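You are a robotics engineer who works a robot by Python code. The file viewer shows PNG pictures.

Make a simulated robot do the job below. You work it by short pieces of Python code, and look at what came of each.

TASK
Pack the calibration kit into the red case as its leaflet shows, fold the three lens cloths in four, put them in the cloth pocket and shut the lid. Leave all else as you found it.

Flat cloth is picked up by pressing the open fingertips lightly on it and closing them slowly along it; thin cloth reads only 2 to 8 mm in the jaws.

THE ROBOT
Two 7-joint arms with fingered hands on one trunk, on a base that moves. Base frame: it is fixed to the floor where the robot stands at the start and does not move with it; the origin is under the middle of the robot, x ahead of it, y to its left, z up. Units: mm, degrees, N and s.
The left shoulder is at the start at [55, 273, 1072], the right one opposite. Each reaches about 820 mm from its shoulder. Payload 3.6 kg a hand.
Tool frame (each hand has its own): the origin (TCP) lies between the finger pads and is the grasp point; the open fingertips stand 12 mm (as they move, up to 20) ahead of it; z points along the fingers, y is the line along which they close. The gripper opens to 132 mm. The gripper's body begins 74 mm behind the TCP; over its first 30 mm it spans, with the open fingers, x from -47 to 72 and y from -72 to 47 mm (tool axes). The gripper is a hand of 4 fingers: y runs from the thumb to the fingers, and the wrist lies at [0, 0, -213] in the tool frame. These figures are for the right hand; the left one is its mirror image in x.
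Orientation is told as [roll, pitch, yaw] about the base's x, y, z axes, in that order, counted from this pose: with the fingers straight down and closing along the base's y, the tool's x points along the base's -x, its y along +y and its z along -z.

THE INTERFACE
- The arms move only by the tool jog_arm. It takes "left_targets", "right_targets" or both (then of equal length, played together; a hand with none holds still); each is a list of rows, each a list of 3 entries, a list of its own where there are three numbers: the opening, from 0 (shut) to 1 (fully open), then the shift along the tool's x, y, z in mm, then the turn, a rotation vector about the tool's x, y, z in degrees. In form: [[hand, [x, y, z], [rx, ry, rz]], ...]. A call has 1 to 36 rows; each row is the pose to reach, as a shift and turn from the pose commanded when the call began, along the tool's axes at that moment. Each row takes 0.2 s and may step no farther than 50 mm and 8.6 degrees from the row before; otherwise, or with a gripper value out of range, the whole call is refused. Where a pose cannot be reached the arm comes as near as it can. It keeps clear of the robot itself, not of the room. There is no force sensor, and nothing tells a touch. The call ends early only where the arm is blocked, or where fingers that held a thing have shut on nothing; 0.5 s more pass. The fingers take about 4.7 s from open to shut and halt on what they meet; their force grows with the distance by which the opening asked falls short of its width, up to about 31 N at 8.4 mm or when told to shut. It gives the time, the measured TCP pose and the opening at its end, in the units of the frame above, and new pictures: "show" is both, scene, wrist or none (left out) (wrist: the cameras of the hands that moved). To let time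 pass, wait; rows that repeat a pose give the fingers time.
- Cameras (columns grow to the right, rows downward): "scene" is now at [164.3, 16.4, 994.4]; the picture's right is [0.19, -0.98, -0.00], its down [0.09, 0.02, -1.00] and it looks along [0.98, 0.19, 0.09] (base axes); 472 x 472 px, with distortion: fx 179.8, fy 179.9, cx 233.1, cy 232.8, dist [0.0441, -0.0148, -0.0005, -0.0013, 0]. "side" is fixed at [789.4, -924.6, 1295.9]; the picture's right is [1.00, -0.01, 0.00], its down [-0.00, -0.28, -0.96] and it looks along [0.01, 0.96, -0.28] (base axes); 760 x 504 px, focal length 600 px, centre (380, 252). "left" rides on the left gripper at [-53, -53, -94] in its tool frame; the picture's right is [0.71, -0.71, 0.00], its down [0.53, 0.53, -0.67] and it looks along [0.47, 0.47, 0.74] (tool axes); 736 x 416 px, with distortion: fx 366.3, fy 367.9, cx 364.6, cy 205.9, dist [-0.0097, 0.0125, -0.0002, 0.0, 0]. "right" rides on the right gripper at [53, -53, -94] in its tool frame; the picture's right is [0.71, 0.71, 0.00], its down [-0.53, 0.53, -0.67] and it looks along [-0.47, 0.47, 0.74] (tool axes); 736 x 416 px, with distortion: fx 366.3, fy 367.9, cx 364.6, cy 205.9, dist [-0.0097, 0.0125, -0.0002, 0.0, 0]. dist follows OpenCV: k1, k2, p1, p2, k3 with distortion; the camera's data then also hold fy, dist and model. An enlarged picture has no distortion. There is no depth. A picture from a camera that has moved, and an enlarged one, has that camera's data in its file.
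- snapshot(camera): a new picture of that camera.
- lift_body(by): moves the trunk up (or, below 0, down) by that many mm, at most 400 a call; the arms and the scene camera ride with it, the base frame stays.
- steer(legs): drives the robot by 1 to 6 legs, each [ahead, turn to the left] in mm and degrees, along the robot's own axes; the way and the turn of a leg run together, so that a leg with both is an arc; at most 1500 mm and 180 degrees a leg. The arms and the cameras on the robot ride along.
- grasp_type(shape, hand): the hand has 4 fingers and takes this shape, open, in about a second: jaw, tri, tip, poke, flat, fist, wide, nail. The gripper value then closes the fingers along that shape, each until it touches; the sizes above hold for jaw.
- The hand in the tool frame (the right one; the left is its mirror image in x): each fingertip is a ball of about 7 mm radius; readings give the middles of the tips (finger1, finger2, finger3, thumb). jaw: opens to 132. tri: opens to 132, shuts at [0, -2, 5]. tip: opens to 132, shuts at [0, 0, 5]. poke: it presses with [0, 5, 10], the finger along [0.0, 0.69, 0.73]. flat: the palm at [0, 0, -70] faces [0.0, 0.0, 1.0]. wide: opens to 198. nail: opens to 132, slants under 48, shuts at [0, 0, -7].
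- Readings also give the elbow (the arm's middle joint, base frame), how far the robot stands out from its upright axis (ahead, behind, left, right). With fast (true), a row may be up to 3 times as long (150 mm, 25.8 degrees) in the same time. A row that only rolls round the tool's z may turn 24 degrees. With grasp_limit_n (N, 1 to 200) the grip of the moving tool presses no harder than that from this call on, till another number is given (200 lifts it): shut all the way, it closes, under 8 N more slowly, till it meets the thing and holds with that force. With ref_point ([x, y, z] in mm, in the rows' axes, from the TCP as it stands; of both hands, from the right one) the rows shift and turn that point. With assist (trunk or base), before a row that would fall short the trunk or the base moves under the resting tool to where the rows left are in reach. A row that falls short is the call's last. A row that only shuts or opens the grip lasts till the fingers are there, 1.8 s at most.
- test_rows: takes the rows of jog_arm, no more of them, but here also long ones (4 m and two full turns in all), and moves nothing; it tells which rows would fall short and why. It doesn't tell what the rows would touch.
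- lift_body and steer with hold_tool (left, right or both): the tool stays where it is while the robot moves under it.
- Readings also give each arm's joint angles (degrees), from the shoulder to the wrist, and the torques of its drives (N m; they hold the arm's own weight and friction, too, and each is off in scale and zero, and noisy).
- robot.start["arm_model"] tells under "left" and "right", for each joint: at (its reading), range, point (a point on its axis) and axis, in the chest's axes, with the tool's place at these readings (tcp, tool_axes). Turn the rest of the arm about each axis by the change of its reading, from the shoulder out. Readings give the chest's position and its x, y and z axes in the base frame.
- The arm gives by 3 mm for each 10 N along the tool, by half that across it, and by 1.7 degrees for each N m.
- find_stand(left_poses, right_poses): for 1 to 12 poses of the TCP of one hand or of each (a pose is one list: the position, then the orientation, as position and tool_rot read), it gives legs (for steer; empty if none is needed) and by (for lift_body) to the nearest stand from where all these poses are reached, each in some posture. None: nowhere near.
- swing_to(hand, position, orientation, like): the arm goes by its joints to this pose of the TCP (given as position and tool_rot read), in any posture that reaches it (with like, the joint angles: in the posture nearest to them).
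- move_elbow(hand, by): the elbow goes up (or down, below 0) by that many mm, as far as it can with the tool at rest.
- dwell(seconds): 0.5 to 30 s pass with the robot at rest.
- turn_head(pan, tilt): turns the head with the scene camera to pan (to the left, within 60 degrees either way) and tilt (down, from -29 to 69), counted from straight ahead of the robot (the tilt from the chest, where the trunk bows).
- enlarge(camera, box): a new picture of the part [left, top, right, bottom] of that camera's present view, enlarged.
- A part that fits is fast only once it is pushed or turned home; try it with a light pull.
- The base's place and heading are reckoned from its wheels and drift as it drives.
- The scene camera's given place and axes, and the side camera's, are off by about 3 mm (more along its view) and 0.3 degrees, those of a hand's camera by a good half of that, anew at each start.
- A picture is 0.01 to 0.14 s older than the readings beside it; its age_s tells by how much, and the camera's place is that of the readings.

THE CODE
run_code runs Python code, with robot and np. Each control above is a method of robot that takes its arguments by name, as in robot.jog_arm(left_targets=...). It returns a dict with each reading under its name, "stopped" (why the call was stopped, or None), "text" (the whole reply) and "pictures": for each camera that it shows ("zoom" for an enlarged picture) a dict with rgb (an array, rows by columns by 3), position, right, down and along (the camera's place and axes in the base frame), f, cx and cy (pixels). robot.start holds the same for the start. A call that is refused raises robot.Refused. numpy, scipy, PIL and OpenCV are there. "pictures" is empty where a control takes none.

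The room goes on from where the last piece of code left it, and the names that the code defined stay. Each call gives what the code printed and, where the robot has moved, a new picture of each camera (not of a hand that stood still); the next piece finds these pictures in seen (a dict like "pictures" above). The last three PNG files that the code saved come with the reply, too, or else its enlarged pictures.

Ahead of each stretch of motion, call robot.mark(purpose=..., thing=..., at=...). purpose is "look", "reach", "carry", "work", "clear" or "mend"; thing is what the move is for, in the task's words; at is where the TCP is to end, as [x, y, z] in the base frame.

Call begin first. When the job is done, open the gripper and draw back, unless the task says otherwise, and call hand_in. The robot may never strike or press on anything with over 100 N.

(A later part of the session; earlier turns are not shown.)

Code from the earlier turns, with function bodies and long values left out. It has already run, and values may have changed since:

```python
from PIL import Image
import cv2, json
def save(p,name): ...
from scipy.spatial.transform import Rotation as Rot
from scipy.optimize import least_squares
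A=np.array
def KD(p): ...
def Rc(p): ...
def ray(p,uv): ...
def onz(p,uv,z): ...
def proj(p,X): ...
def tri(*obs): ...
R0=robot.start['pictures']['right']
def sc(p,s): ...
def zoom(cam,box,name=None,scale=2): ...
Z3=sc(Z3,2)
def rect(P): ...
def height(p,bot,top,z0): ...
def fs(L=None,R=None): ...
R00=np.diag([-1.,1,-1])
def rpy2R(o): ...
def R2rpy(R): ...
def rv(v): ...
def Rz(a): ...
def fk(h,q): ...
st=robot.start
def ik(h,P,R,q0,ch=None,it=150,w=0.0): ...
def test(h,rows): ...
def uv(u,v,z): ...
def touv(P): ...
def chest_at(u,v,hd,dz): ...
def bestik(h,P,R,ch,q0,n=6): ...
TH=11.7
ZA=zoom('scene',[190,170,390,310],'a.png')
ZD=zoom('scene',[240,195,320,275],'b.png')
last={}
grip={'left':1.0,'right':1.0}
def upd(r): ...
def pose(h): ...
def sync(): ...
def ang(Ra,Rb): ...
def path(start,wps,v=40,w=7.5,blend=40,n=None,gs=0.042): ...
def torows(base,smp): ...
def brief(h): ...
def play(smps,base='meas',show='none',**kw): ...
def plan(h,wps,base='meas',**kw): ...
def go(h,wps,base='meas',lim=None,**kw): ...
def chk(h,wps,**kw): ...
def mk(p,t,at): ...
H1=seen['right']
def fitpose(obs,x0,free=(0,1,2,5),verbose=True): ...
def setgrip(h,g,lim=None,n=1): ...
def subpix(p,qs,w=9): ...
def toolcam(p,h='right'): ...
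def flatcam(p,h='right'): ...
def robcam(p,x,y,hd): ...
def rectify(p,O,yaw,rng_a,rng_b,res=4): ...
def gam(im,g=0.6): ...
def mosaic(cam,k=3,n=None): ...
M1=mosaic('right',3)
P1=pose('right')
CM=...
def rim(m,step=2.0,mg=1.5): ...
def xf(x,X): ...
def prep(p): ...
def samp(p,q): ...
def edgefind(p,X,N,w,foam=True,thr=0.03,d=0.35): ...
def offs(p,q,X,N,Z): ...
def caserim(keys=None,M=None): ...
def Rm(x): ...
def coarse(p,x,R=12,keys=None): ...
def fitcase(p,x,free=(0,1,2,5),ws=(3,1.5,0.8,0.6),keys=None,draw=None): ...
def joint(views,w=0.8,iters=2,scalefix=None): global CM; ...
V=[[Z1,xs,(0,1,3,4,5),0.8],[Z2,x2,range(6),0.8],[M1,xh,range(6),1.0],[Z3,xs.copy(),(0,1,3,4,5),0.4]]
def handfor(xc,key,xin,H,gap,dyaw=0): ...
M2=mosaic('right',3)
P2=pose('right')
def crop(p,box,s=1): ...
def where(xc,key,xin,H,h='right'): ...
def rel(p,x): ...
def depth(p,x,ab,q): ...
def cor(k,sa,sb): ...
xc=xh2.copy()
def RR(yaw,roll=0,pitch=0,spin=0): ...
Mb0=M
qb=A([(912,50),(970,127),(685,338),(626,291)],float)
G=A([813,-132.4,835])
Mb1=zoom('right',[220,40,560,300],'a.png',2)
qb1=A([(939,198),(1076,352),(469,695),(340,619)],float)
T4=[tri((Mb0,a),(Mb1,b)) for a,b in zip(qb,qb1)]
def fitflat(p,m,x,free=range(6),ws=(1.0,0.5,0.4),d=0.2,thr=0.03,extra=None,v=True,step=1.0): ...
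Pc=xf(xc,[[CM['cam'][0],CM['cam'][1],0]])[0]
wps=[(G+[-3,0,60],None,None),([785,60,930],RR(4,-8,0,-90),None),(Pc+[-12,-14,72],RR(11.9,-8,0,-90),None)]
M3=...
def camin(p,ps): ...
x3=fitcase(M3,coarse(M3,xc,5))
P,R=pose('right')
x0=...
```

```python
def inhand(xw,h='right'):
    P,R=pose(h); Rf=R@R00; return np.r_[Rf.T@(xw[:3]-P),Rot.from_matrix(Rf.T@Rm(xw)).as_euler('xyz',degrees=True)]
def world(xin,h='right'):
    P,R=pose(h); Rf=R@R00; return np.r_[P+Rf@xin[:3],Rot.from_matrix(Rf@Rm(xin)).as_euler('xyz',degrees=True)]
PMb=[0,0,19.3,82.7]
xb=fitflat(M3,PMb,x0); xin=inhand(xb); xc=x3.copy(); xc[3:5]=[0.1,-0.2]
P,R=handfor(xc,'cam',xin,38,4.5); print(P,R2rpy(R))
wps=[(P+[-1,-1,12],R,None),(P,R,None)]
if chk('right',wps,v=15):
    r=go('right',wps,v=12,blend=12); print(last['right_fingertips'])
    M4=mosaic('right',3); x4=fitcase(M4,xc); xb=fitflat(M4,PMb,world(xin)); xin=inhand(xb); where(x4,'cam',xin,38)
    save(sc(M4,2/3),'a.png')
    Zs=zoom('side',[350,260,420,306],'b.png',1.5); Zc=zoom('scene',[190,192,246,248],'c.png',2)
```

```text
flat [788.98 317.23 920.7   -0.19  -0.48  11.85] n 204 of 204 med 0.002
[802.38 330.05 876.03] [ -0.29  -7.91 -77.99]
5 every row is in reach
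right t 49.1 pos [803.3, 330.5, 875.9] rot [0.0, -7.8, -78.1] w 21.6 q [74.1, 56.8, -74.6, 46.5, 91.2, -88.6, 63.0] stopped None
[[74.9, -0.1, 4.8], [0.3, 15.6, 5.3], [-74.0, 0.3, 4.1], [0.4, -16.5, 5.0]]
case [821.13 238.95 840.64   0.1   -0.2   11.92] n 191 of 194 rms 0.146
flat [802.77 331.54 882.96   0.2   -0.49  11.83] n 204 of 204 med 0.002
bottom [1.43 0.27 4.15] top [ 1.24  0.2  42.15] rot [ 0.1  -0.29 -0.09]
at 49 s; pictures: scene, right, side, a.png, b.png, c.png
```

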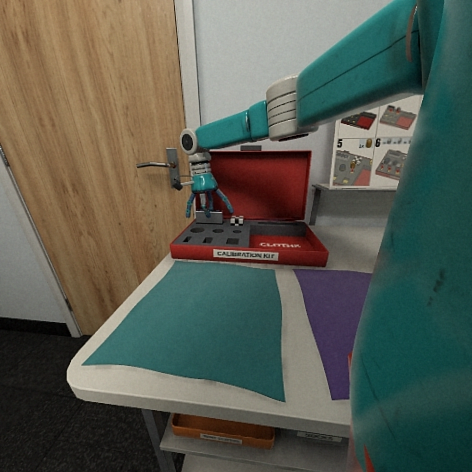

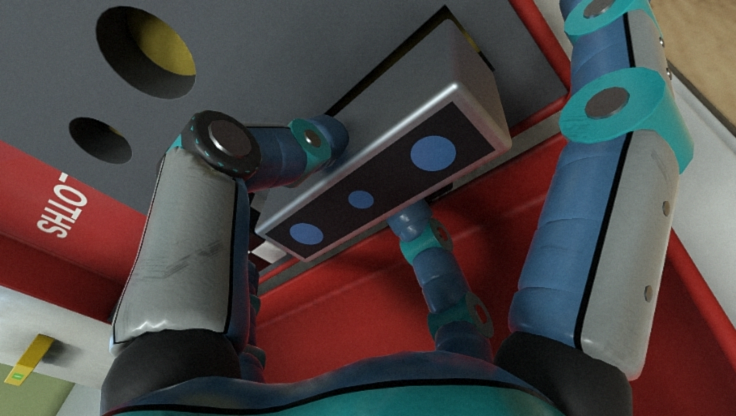

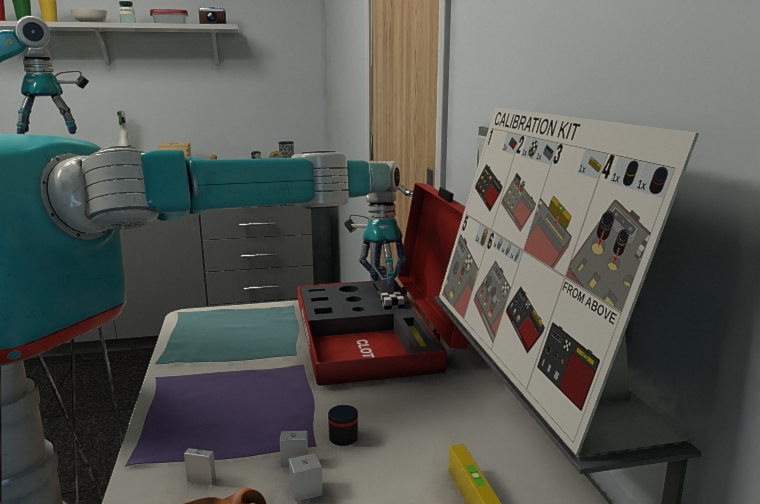

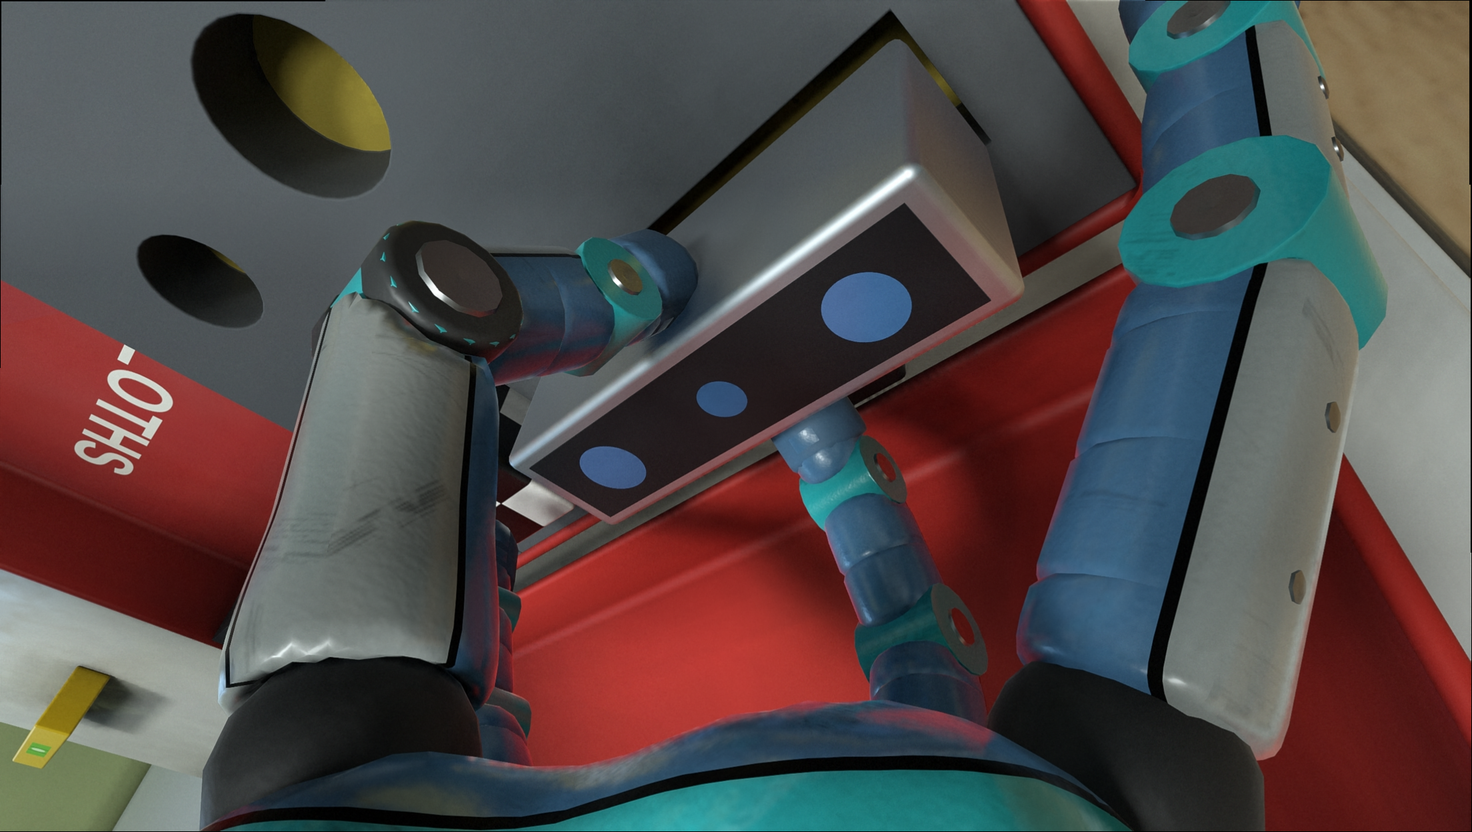

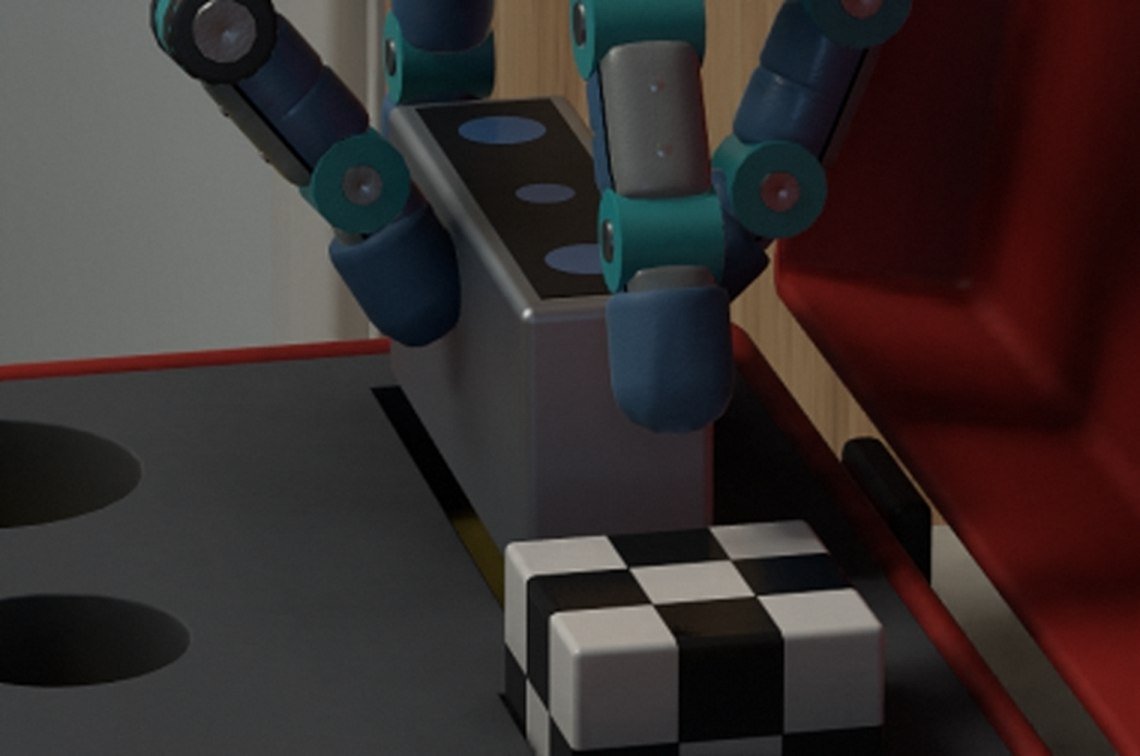

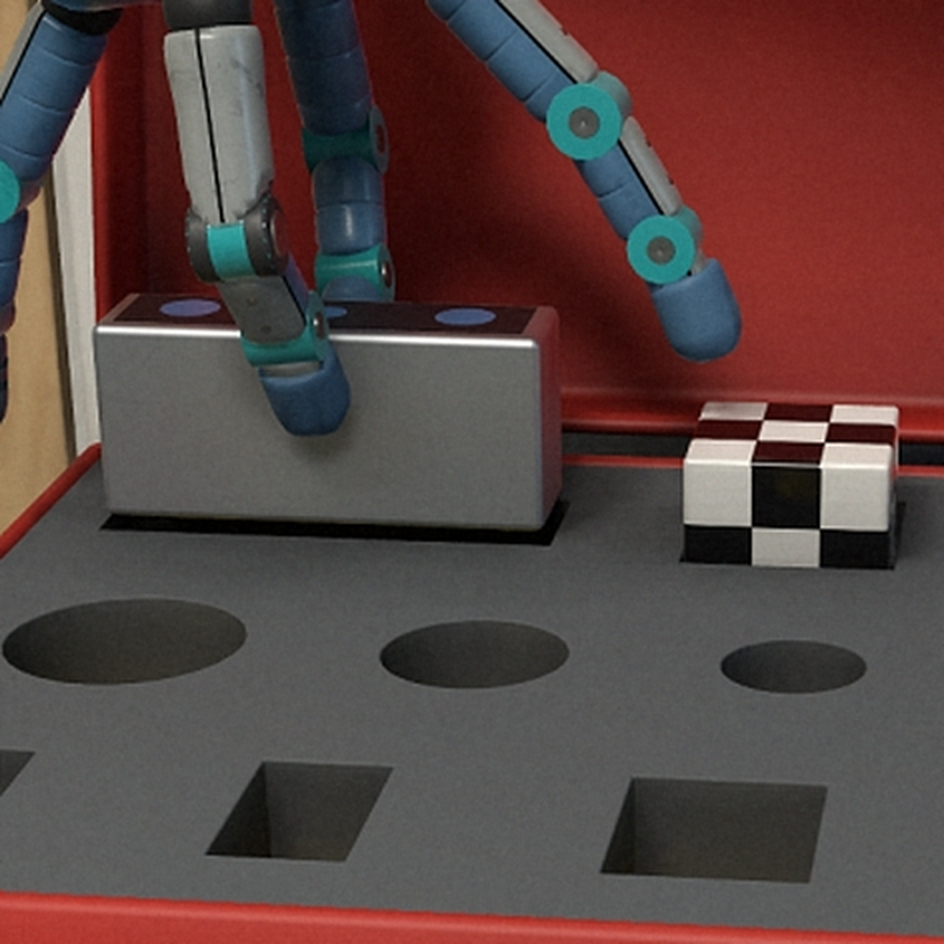

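```python
xsS=fitcase(Zs,V[0][1],(0,1),ws=(1.5,0.8))
y=fitpose([(rel(Zs,V[0][1]),[(-9.65,41.35,0),(9.65,41.35,0),(-9.65,-41.35,0)],[(412,108),(550,98),(541,298)])],[0,94.45,42,0,0,0],(0,2))
print(proj(rel(Zs,V[0][1]),[(*cor('cam',-1,1),0),(*cor('cube',-1,1),0)]))
```

```text
case [823.67 237.53 845.5    0.29  -0.15  11.54] n 115 of 128 rms 0.177
fit [ 0.9  94.45 42.48  0.    0.    0.  ] rms px 1.01
[[371.5  388.92]
 [499.61 695.47]]
at 49 s; pictures: none, as the robot has not moved
```

```python
xc=x4.copy(); xc[:3]+=Rm(xc)@[0.15,0,0]
P,R=handfor(xc,'cam',xin,38,2.2); P3,_=handfor(xc,'cam',xin,38,-7.5)
s=plan('right',[(P,R,None)],n=2,blend=0); s+=path(s[-1],[(P3,None,None)],n=4,blend=0)
s=[(p,R_,0.125) for p,R_,g in s]
r=play({'right':s}); where(xc,'cam',xin,38); print(last['right_fingertips'])
Zc=zoom('scene',[190,192,246,248],'c.png',2)
```

```text
right t 50.7 pos [801.9, 330.8, 864.6] rot [0.0, -7.8, -77.6] w 21.8 q [73.1, 56.1, -74.5, 46.3, 90.8, -87.6, 62.6] stopped None
bottom [-0.08  0.83 -7.14] top [-0.27  0.76 30.85] rot [ 0.1  -0.29  0.41]
[[74.9, -0.1, 4.8], [0.3, 15.6, 5.3], [-74.0, 0.3, 4.1], [0.4, -16.5, 5.0]]
at 51 s; pictures: scene, right, side, c.png
```

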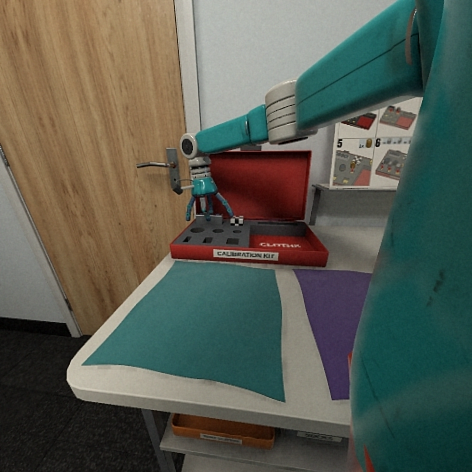

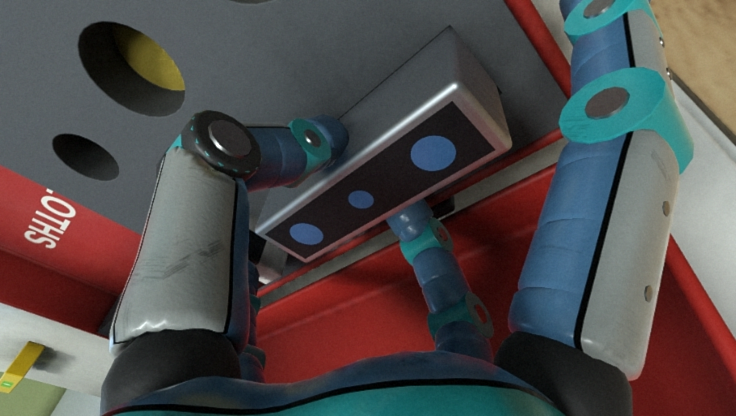

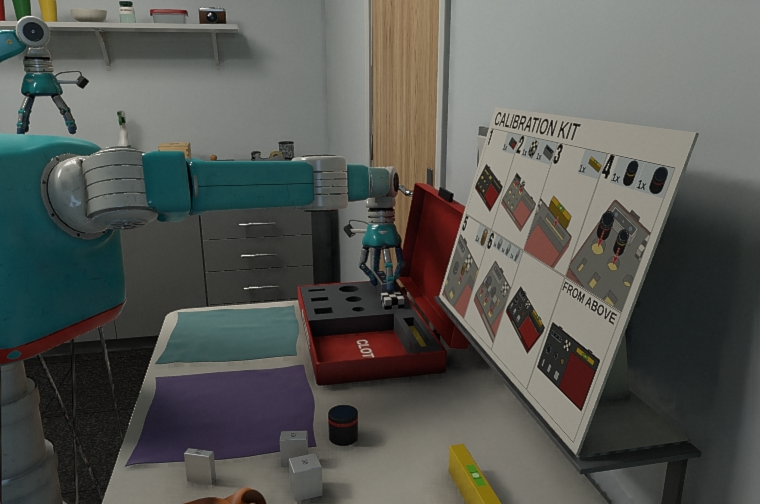

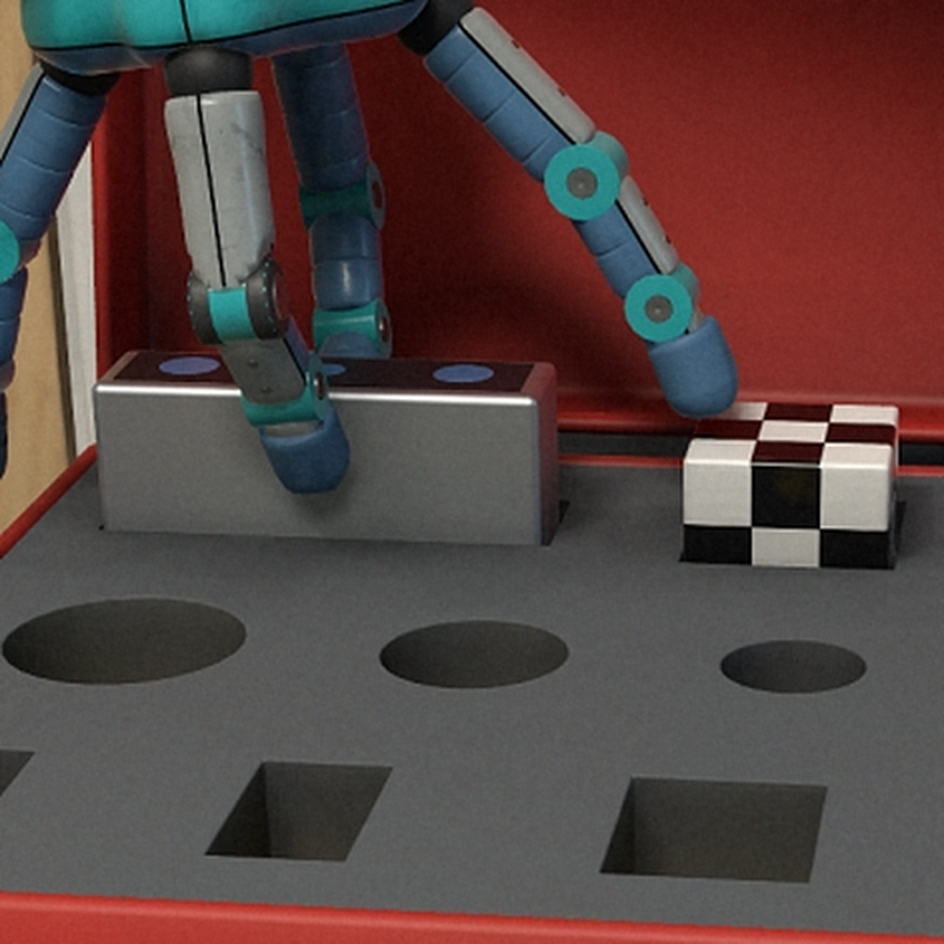

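```python
P,R=pose('right')
s=[(P+[0,0,-1.2],R,g) for g in (0.145,0.165,0.19,0.22,0.26,0.29,0.29)]
r=play({'right':s}); print(last['right_fingertips'])
Zc=zoom('scene',[190,192,246,248],'c.png',2)
Zl=zoom('side',[425,280,485,320],'a.png',1); Zr=zoom('side',[550,430,640,490],'b.png',1)
```

```text
right t 52.6 pos [802.3, 330.4, 862.9] rot [-0.5, -7.9, -77.6] w 37.8 q [73.0, 55.7, -74.4, 45.1, 91.1, -87.9, 61.8] stopped None
[[95.7, -0.4, -8.9], [0.0, 26.0, 5.7], [-95.3, 0.1, -8.4], [0.2, -25.6, 5.0]]
at 53 s; pictures: scene, right, side, c.png, a.png, b.png
```

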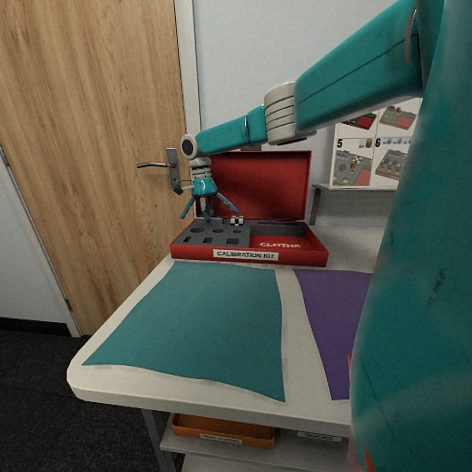

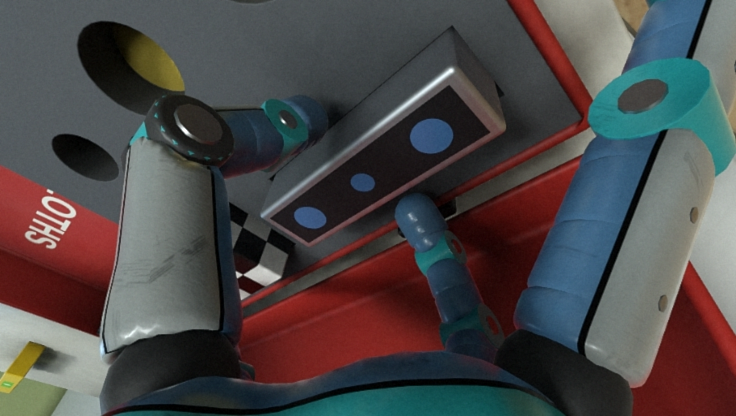

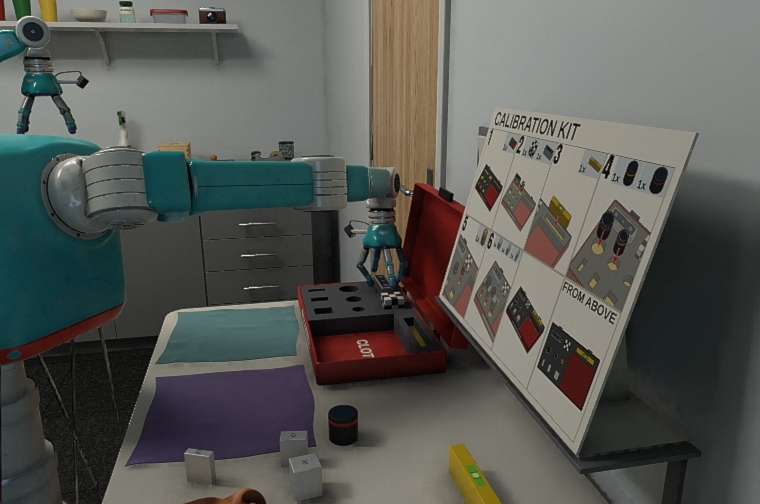

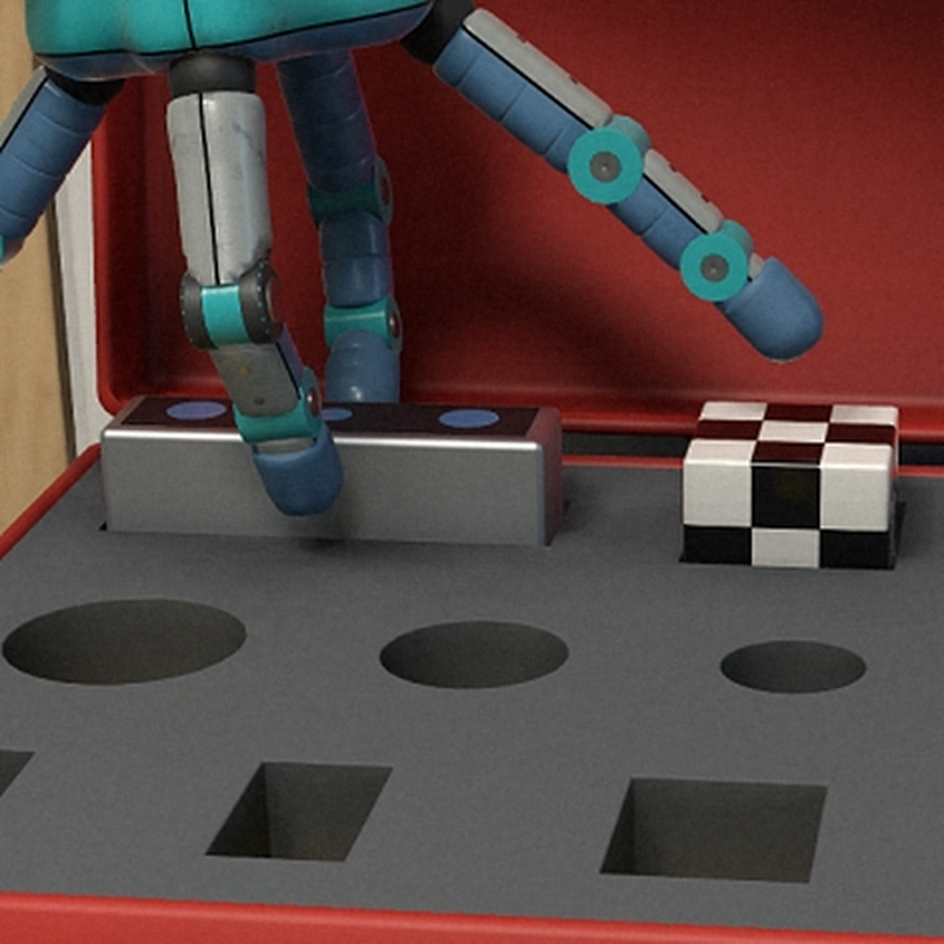

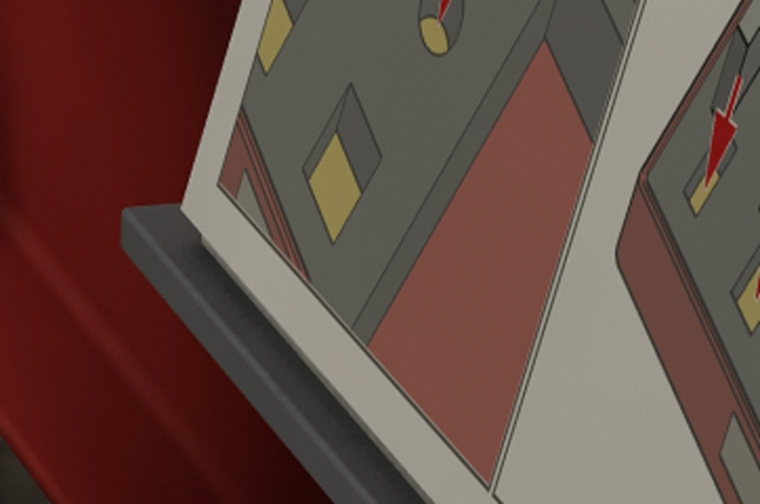

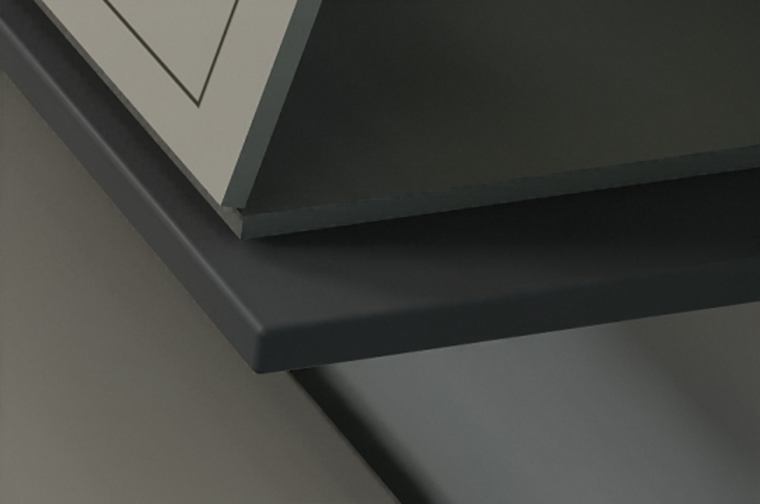

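```python
for a,b in [((124,210),(119,207)),((260,332),(679,203))]:
    X,e=tri((Zl if a[0]==124 else Zr,a),(ZA,b)); print(X,e,touv(X))
X,e=tri((Z3,(1328,883)),(ZD,(714,267))); print('level',X,e,touv(X))
X,e=tri((Zr,(222,206)),(ZA,(664,195))); print('leaflet corner',X,e,touv(X))
def chest(): return (A(last['chest position']),A(last['chest axes']).T)
CEN=A([165.,2,0])
def turned(P,R,d):
    "pose in today's frame that equals P,R after the base has turned by d"
    return Rz(-d)@(A(P,float)-CEN)+CEN,Rz(-d)@R
def chkturn(h,wps,d,**kw):
    return chk(h,[(*turned(p,R,d),g) for p,R,g in wps],**kw)
Gl=A([910,-310,836]); Rl=RR(13.7,0,-13,-90); print(R2rpy(Rl),Rl[:,2])
for d in (0,-10,-18):
    print(d); chkturn('right',[([790,60,930],RR(12,0,-5,-90),None),(Gl+[-20,0,50],Rl,None),(Gl,Rl,None)],d)
```

```text
[886.4   1.5 961.7] [np.float64(9.2), np.float64(9.2)] [ 868.29 -178.28  961.7 ]
[ 973.7 -460.4  957.2] [np.float64(0.0), np.float64(0.0)] [ 860.11 -648.29  957.2 ]
level [ 907.2 -313.7  842.2] [np.float64(0.7), np.float64(0.7)] [ 824.74 -491.15  842.2 ]
leaflet corner [ 973.7 -446.1  963.4] [np.float64(0.4), np.float64(0.4)] [ 863.01 -634.29  963.4 ]
[ 13.    0.  -76.3] [ 0.22  0.05 -0.97]
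0
20 every row is in reach
-10
18 every row is in reach
-18
17 every row is in reach
at 53 s; pictures: scene, side
```

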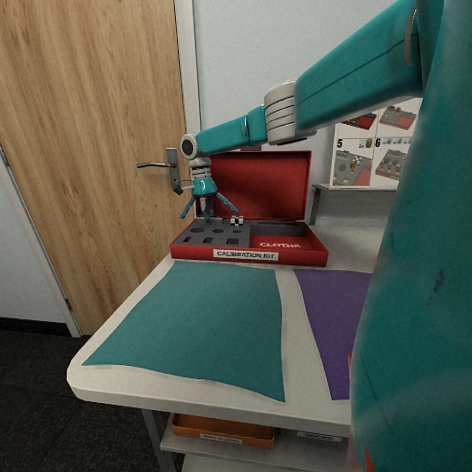

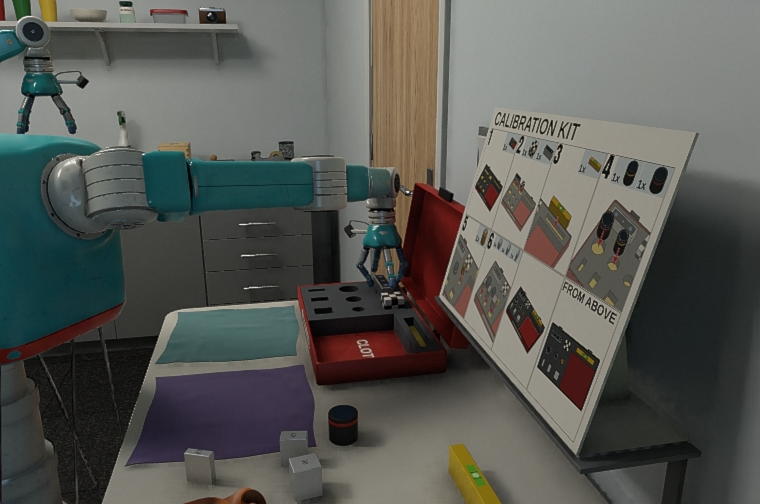

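```python
P,R=pose('right'); U=Rz(TH)@A([1,0,0.]); Vv=Rz(TH)@A([0,1,0.]); Zu=A([0,0,1.])
mk('reach','spirit level',Gl)
wps=[(P+[0,0,45],None,0.3),(uv(785,20,935),RR(12,0,-8,-90),0.34),(uv(785,-400,915),Rl,0.36),(Gl-20*U+45*Zu,Rl,0.36)]
if chk('right',wps,v=42,blend=70):
    r=go('right',wps,v=42,blend=70); print(last['right_fingertips'])
    Ml0=mosaic('right',2); save(Ml0,'a.png')
```

```text
20 every row is in reach
right t 57.7 pos [888.7, -313.3, 880.6] rot [12.9, 0.0, -76.2] w 47.0 q [71.9, 143.0, -132.5, 85.8, 132.9, -37.4, -13.7] stopped None
[[95.3, 0.2, -9.2], [0.0, 30.5, 5.5], [-96.0, 0.8, -9.3], [1.0, -29.7, 4.5]]
at 58 s; pictures: scene, right, side, a.png
```

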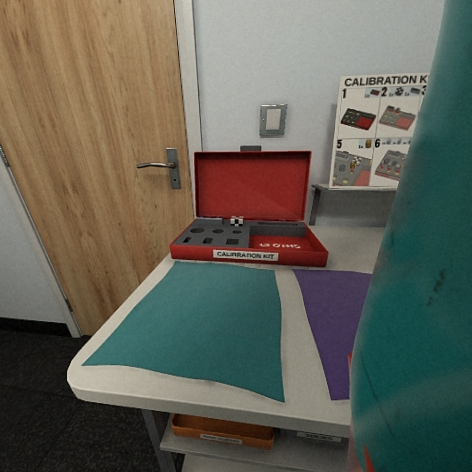

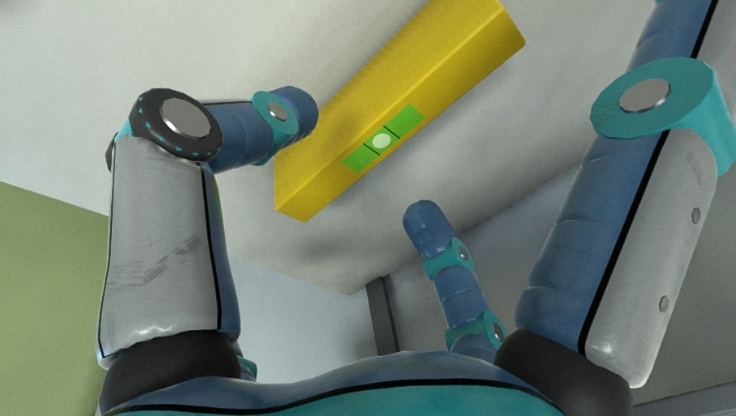

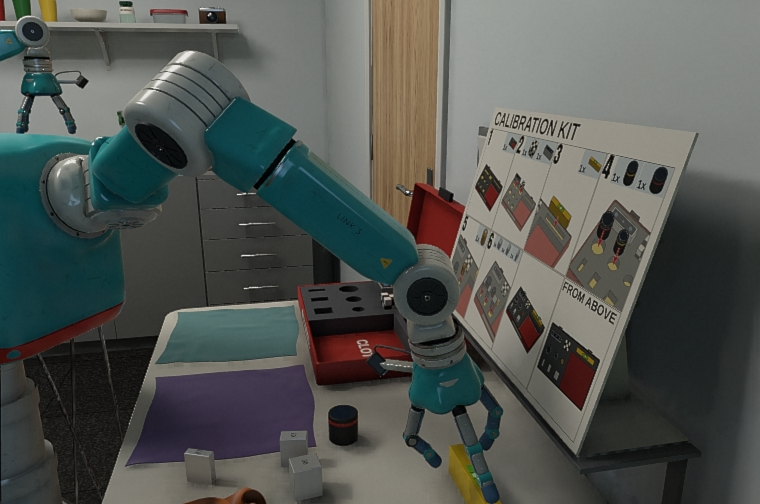

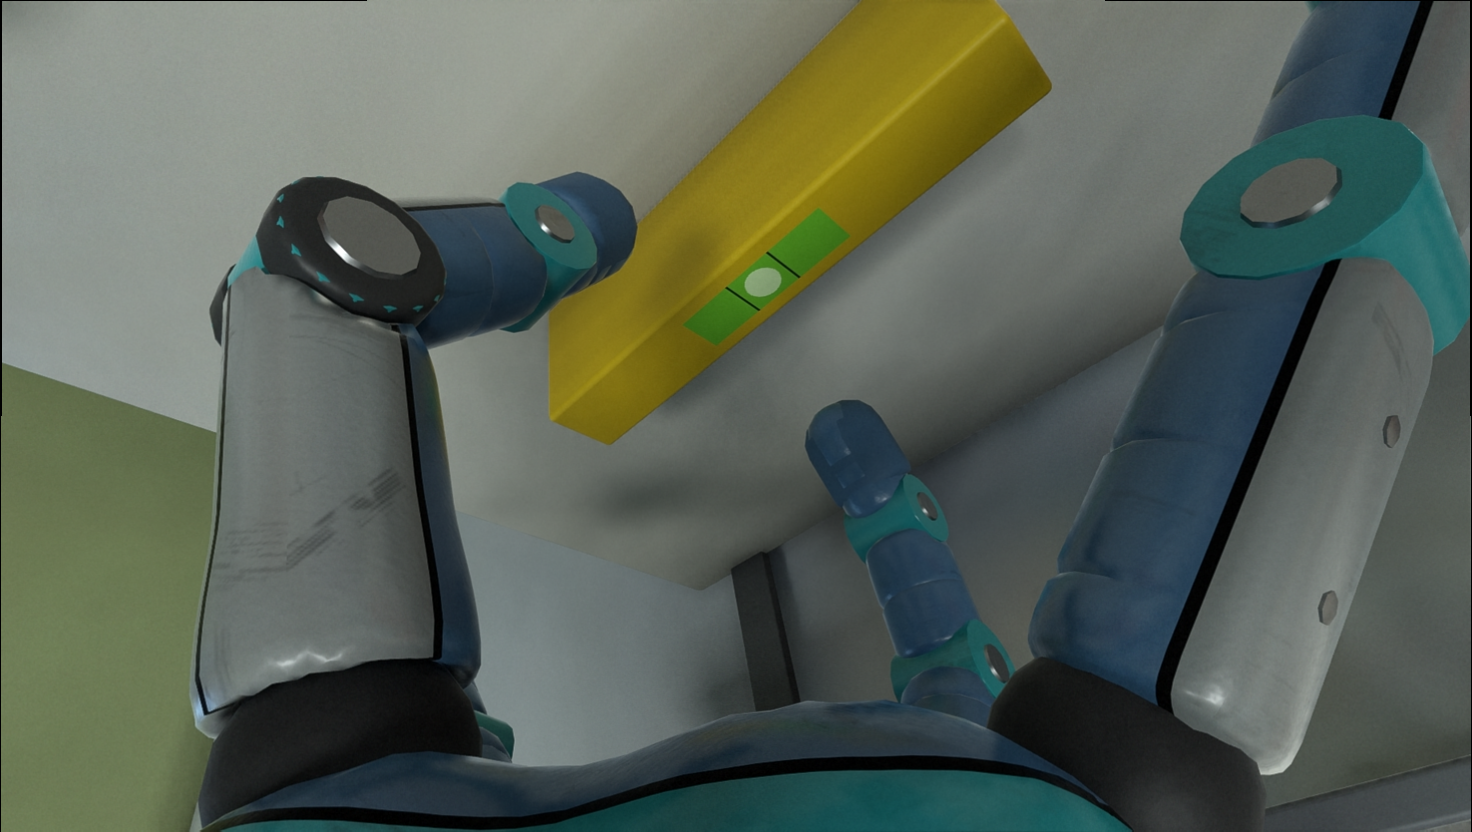

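```python
def boxsil(D,r,c,step=1.0,mg=2.5,cnt=None):
    "outline of a rounded box (origin: top centre) seen from c; returns X,N,Z"
    h=A(D,float)/2-r; cen=A([0,0,-D[2]/2]); c=A(c)-cen; X=[];N=[];Z=[]
    for ax in range(3):
        i,j=[k for k in range(3) if k!=ax]
        for si in(-1,1):
            for sj in(-1,1):
                p=np.zeros(3);p[i]=si*h[i];p[j]=sj*h[j]
                if ((c[i]-p[i])*si>0)==((c[j]-p[j])*sj>0): continue
                t=np.linspace(-h[ax]+mg,h[ax]-mg,max(3,int((cnt or D)[ax]/step))); x=np.tile(p,(len(t),1)); x[:,ax]=t
                e=np.zeros(3);e[ax]=1; n=np.cross(e,c-p); n/=np.linalg.norm(n)
                if n[i]*si+n[j]*sj<0: n=-n
                z=np.cross(n,e); X.append(x+cen+r*n); N.append(np.tile(n,(len(t),1))); Z.append(np.tile(z,(len(t),1)))
    return np.vstack(X),np.vstack(N),np.vstack(Z)
def fitbox(p,D,r,x,free=(0,1,5),fd=(),ws=(2.5,1.2,0.6,0.5),flat=None,draw=None,thr=0.025,mask=None,prior=None,sel=None):
    x=A(x,float); D=A(D,float); free=list(free); fd=list(fd); cnt=list(D)
    for w in ws:
        c=Rm(x).T@(A(p['position'])-x[:3]); X,N,Z=boxsil(D,r,c,cnt=cnt)
        q,ok,_=edgefind(p,xf(x,X),N@Rm(x).T,w,foam=False,d=0.25,thr=thr)
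        if mask is not None: ok&=mask(q)
        if sel is not None: ok&=sel(X,N)
        if flat is not None: Xf,Nf=rim(flat,1.0,0.7); qf,okf,_=edgefind(p,xf(x,Xf),Nf@Rm(x).T,min(w,1.5),foam=False,d=0.2)
        def res(f):
            y=x.copy(); y[free]=f[:len(free)]; E=D.copy(); E[fd]=f[len(free):]; R=Rm(y)
            X2=X if not fd else (X-r*N-[0,0,-D[2]/2])*(E/2-r)/(D/2-r)+[0,0,-E[2]/2]+r*N
            o=offs(p,q[ok],xf(y,X2[ok]),N[ok]@R.T,Z[ok]@R.T)
            if flat is not None: o=np.r_[o,offs(p,qf[okf],xf(y,Xf[okf]),Nf[okf]@R.T,R[:,2])]
            return o if prior is None else np.r_[o,prior(y)]
        s=least_squares(res,np.r_[x[free],D[fd]],loss='cauchy',f_scale=max(0.1,w/6)); x[free]=s.x[:len(free)]; D[fd]=s.x[len(free):]
    g=np.abs(s.fun[:ok.sum()])<0.25; print('box',x,D,'good',g.sum(),'of',len(X),'med',np.median(np.abs(s.fun)).round(3))
    if draw:
        im=gam(p['rgb'],0.7).copy(); pp=proj(p,xf(x,X))
        for a in pp: cv2.circle(im,(int(a[0]),int(a[1])),1,(255,0,255),-1)
        for a,gg in zip(q[ok],g): cv2.circle(im,(int(a[0]),int(a[1])),2,(0,255,0) if gg else (255,0,0),-1)
        l,t=np.maximum(pp.min(0)-120,0).astype(int); rr,b=(pp.max(0)+120).astype(int); Image.fromarray(im[t:b,l:rr]).save(draw)
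    return x,D
print(rect([onz(Ml0,q,841) for q in [(820,208),(850,237),(716,346),(682,324)]]),rect([onz(Ml0,q,841) for q in [(1008,12),(1054,88),(610,446),(548,419)]]))
x0=fitpose([(Ml0,[(-10,65,-0.5),(10,65,-0.5),(10,-65,-0.5),(-10,-65,-0.5)],[(1008,12),(1054,88),(610,446),(548,419)])],[910,-310,841,0,0,13.7])
xl,Dl=fitbox(Ml0,[20,130,39],1.0,x0,(0,1,2,5),(0,2),draw='a.png')
```

```text
(array([ 910.5, -308.8,  841. ]), array([10.8, 40.3, 11.3, 40.3]), array([  11.5,  -76.3, -168.2,  102.9])) (array([ 909.6, -308.6,  841. ]), array([ 19.4, 129.9,  19.8, 130. ]), array([  12.7,  -76.1, -167.1,  103.7]))
fit [ 909.7  -308.54  841.36    0.      0.     13.77] rms px 0.92
box [ 909.76 -308.6   841.44    0.      0.     13.8 ] [ 19.57 130.    39.4 ] good 288 of 378 med 0.002
at 58 s; pictures: a.png
```

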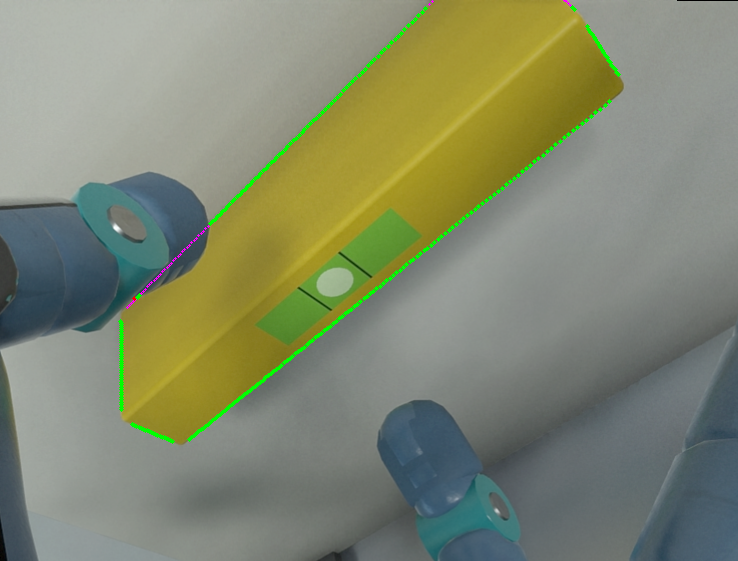

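```python
def camoff(p,h='right'):
    P,R=pose(h); return A(p['position'])-(P+R@A([53 if h=='right' else -53,-53,-94.3]))
print(camoff(Ml0))
xl,Dl=fitbox(Ml0,[20,130,40],1.5,xl,(0,1,2,5))
Rl=RR(13.8,0,-13,-90)
Gl=xl[:3]-camoff(Ml0)+[0,0,-10]-Rl[:,2]*5; print(Gl)
wps=[(Gl+[-1.5,0,24],Rl,0.35),(Gl,Rl,0.31)]
if chk('right',wps,v=14):
    r=go('right',wps,v=14,blend=14); print(last['right_fingertips'])
    Ml1=mosaic('right',2); xl1,_=fitbox(Ml1,[20,130,40],1.5,xl,range(6),draw='a.png'); P,R=pose('right'); print(R.T@(xl1[:3]-camoff(Ml1)-[0,0,10]-P))
```

```text
[-0.34  1.67 -0.19]
box [ 909.71 -308.63  841.58    0.      0.     13.82] [ 20. 130.  40.] good 223 of 380 med 0.049
[ 908.96 -310.58  836.64]
6 every row is in reach
right t 59.4 pos [909.9, -310.8, 836.7] rot [13.4, 0.1, -76.3] w 39.8 q [84.6, 137.5, -146.1, 77.4, 135.5, -34.6, -16.7] stopped None
[[95.3, 0.2, -9.2], [0.2, 25.9, 4.5], [-96.0, 0.8, -9.3], [0.5, -27.2, 5.3]]
box [ 908.93 -308.59  841.16   -0.22   -0.46   13.58] [ 20. 130.  40.] good 287 of 380 med 0.004
[ 0.82 -1.86  5.52]
at 59 s; pictures: scene, right, side, a.png
```

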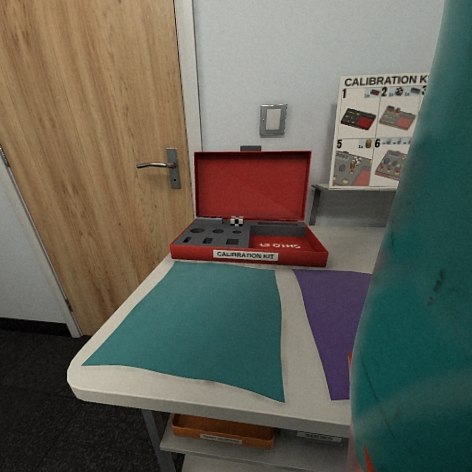

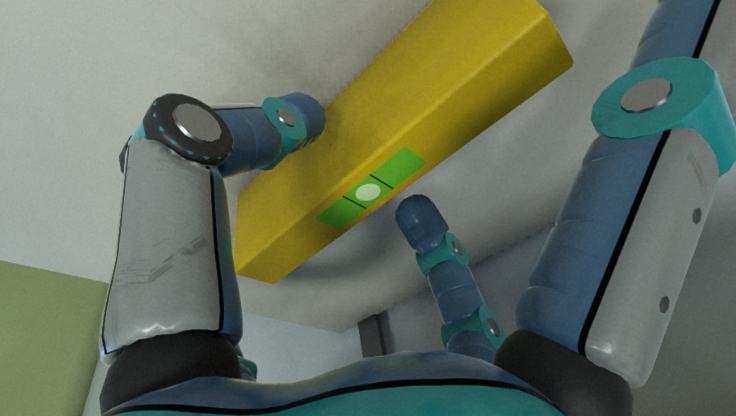

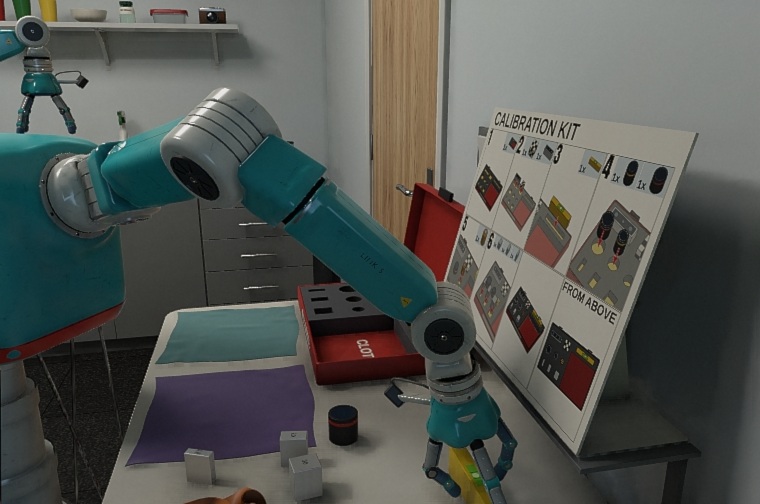

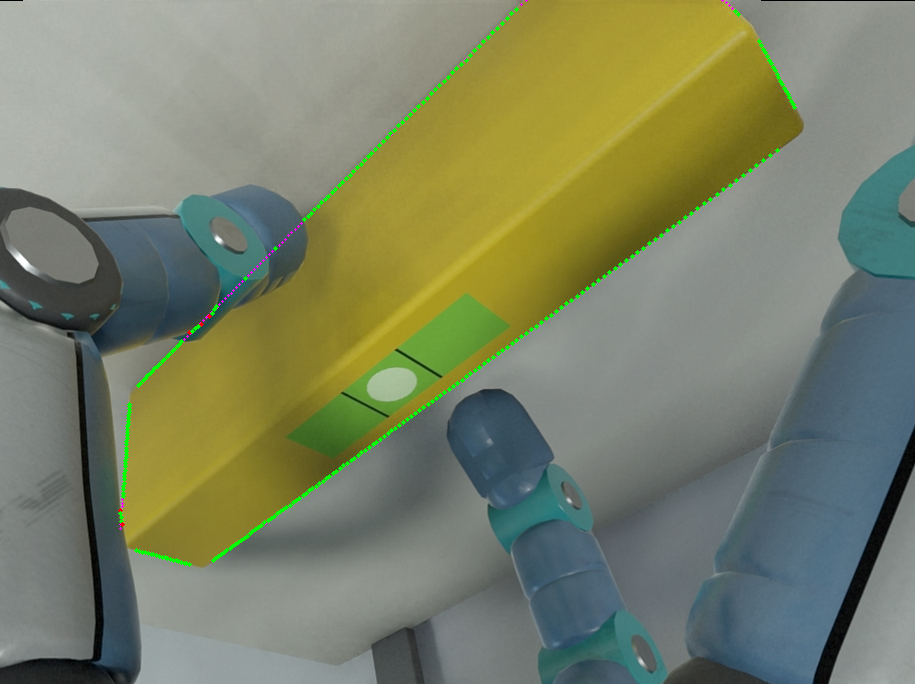

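```python
P,R=pose('right')
s=[(P-1.2*U,R,0.26),(P-1.2*U,R,0.22)]; play({'right':s}) if False else None
r=upd(robot.jog_arm(right_targets=torows((P,R),[(P-1.2*U,R,0.2),(P-1.2*U,R,0.0),(P-1.2*U,R,0.0),(P-1.2*U,R,0.0),(P-1.2*U,R,0.0)]),grasp_limit_n=18)); grip['right']=0; brief('right'); print(last['right_fingertips'])
Pc=xf(xc,[[CM['level'][0],CM['level'][1],0]])[0]; print(Pc)
mk('carry','spirit level',Pc+[0,0,17])
Rp=RR(11.9,0,-13,-90); P,R=pose('right')
wps=[(P+25*Zu-4*U,None,None),(P-40*U+60*Zu+40*Vv,None,None),(uv(800,-150,910),Rp,None),(Pc-14*U+60*Zu,Rp,None)]
if 12<last['right_grip_width']<22 and chk('right',wps,v=32):
    r=go('right',wps,v=32,blend=40); print(last['right_fingertips'])
    M5=mosaic('right',3); save(sc(M5,2/3),'a.png')
```

```text
right t 61.7 pos [908.5, -310.5, 836.4] rot [13.3, 0.1, -76.3] w 17.6 q [84.4, 137.6, -146.0, 77.8, 135.4, -34.4, -16.5] stopped None
[[84.3, 0.1, -0.6], [0.0, 14.5, 3.9], [-79.5, -0.2, 2.3], [-0.6, -13.3, 5.3]]
[864.28 108.59 840.45]
18 every row is in reach
right t 65.7 pos [850.7, 105.8, 900.6] rot [12.9, -0.2, -78.4] w 17.6 q [30.7, 106.5, -48.4, 103.6, 89.1, -63.4, 73.5] stopped None
[[75.9, 0.1, 3.4], [0.0, 14.5, 3.9], [-74.3, 0.4, 3.4], [-0.6, -13.3, 5.3]]
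at 66 s; pictures: scene, right, side, a.png
```

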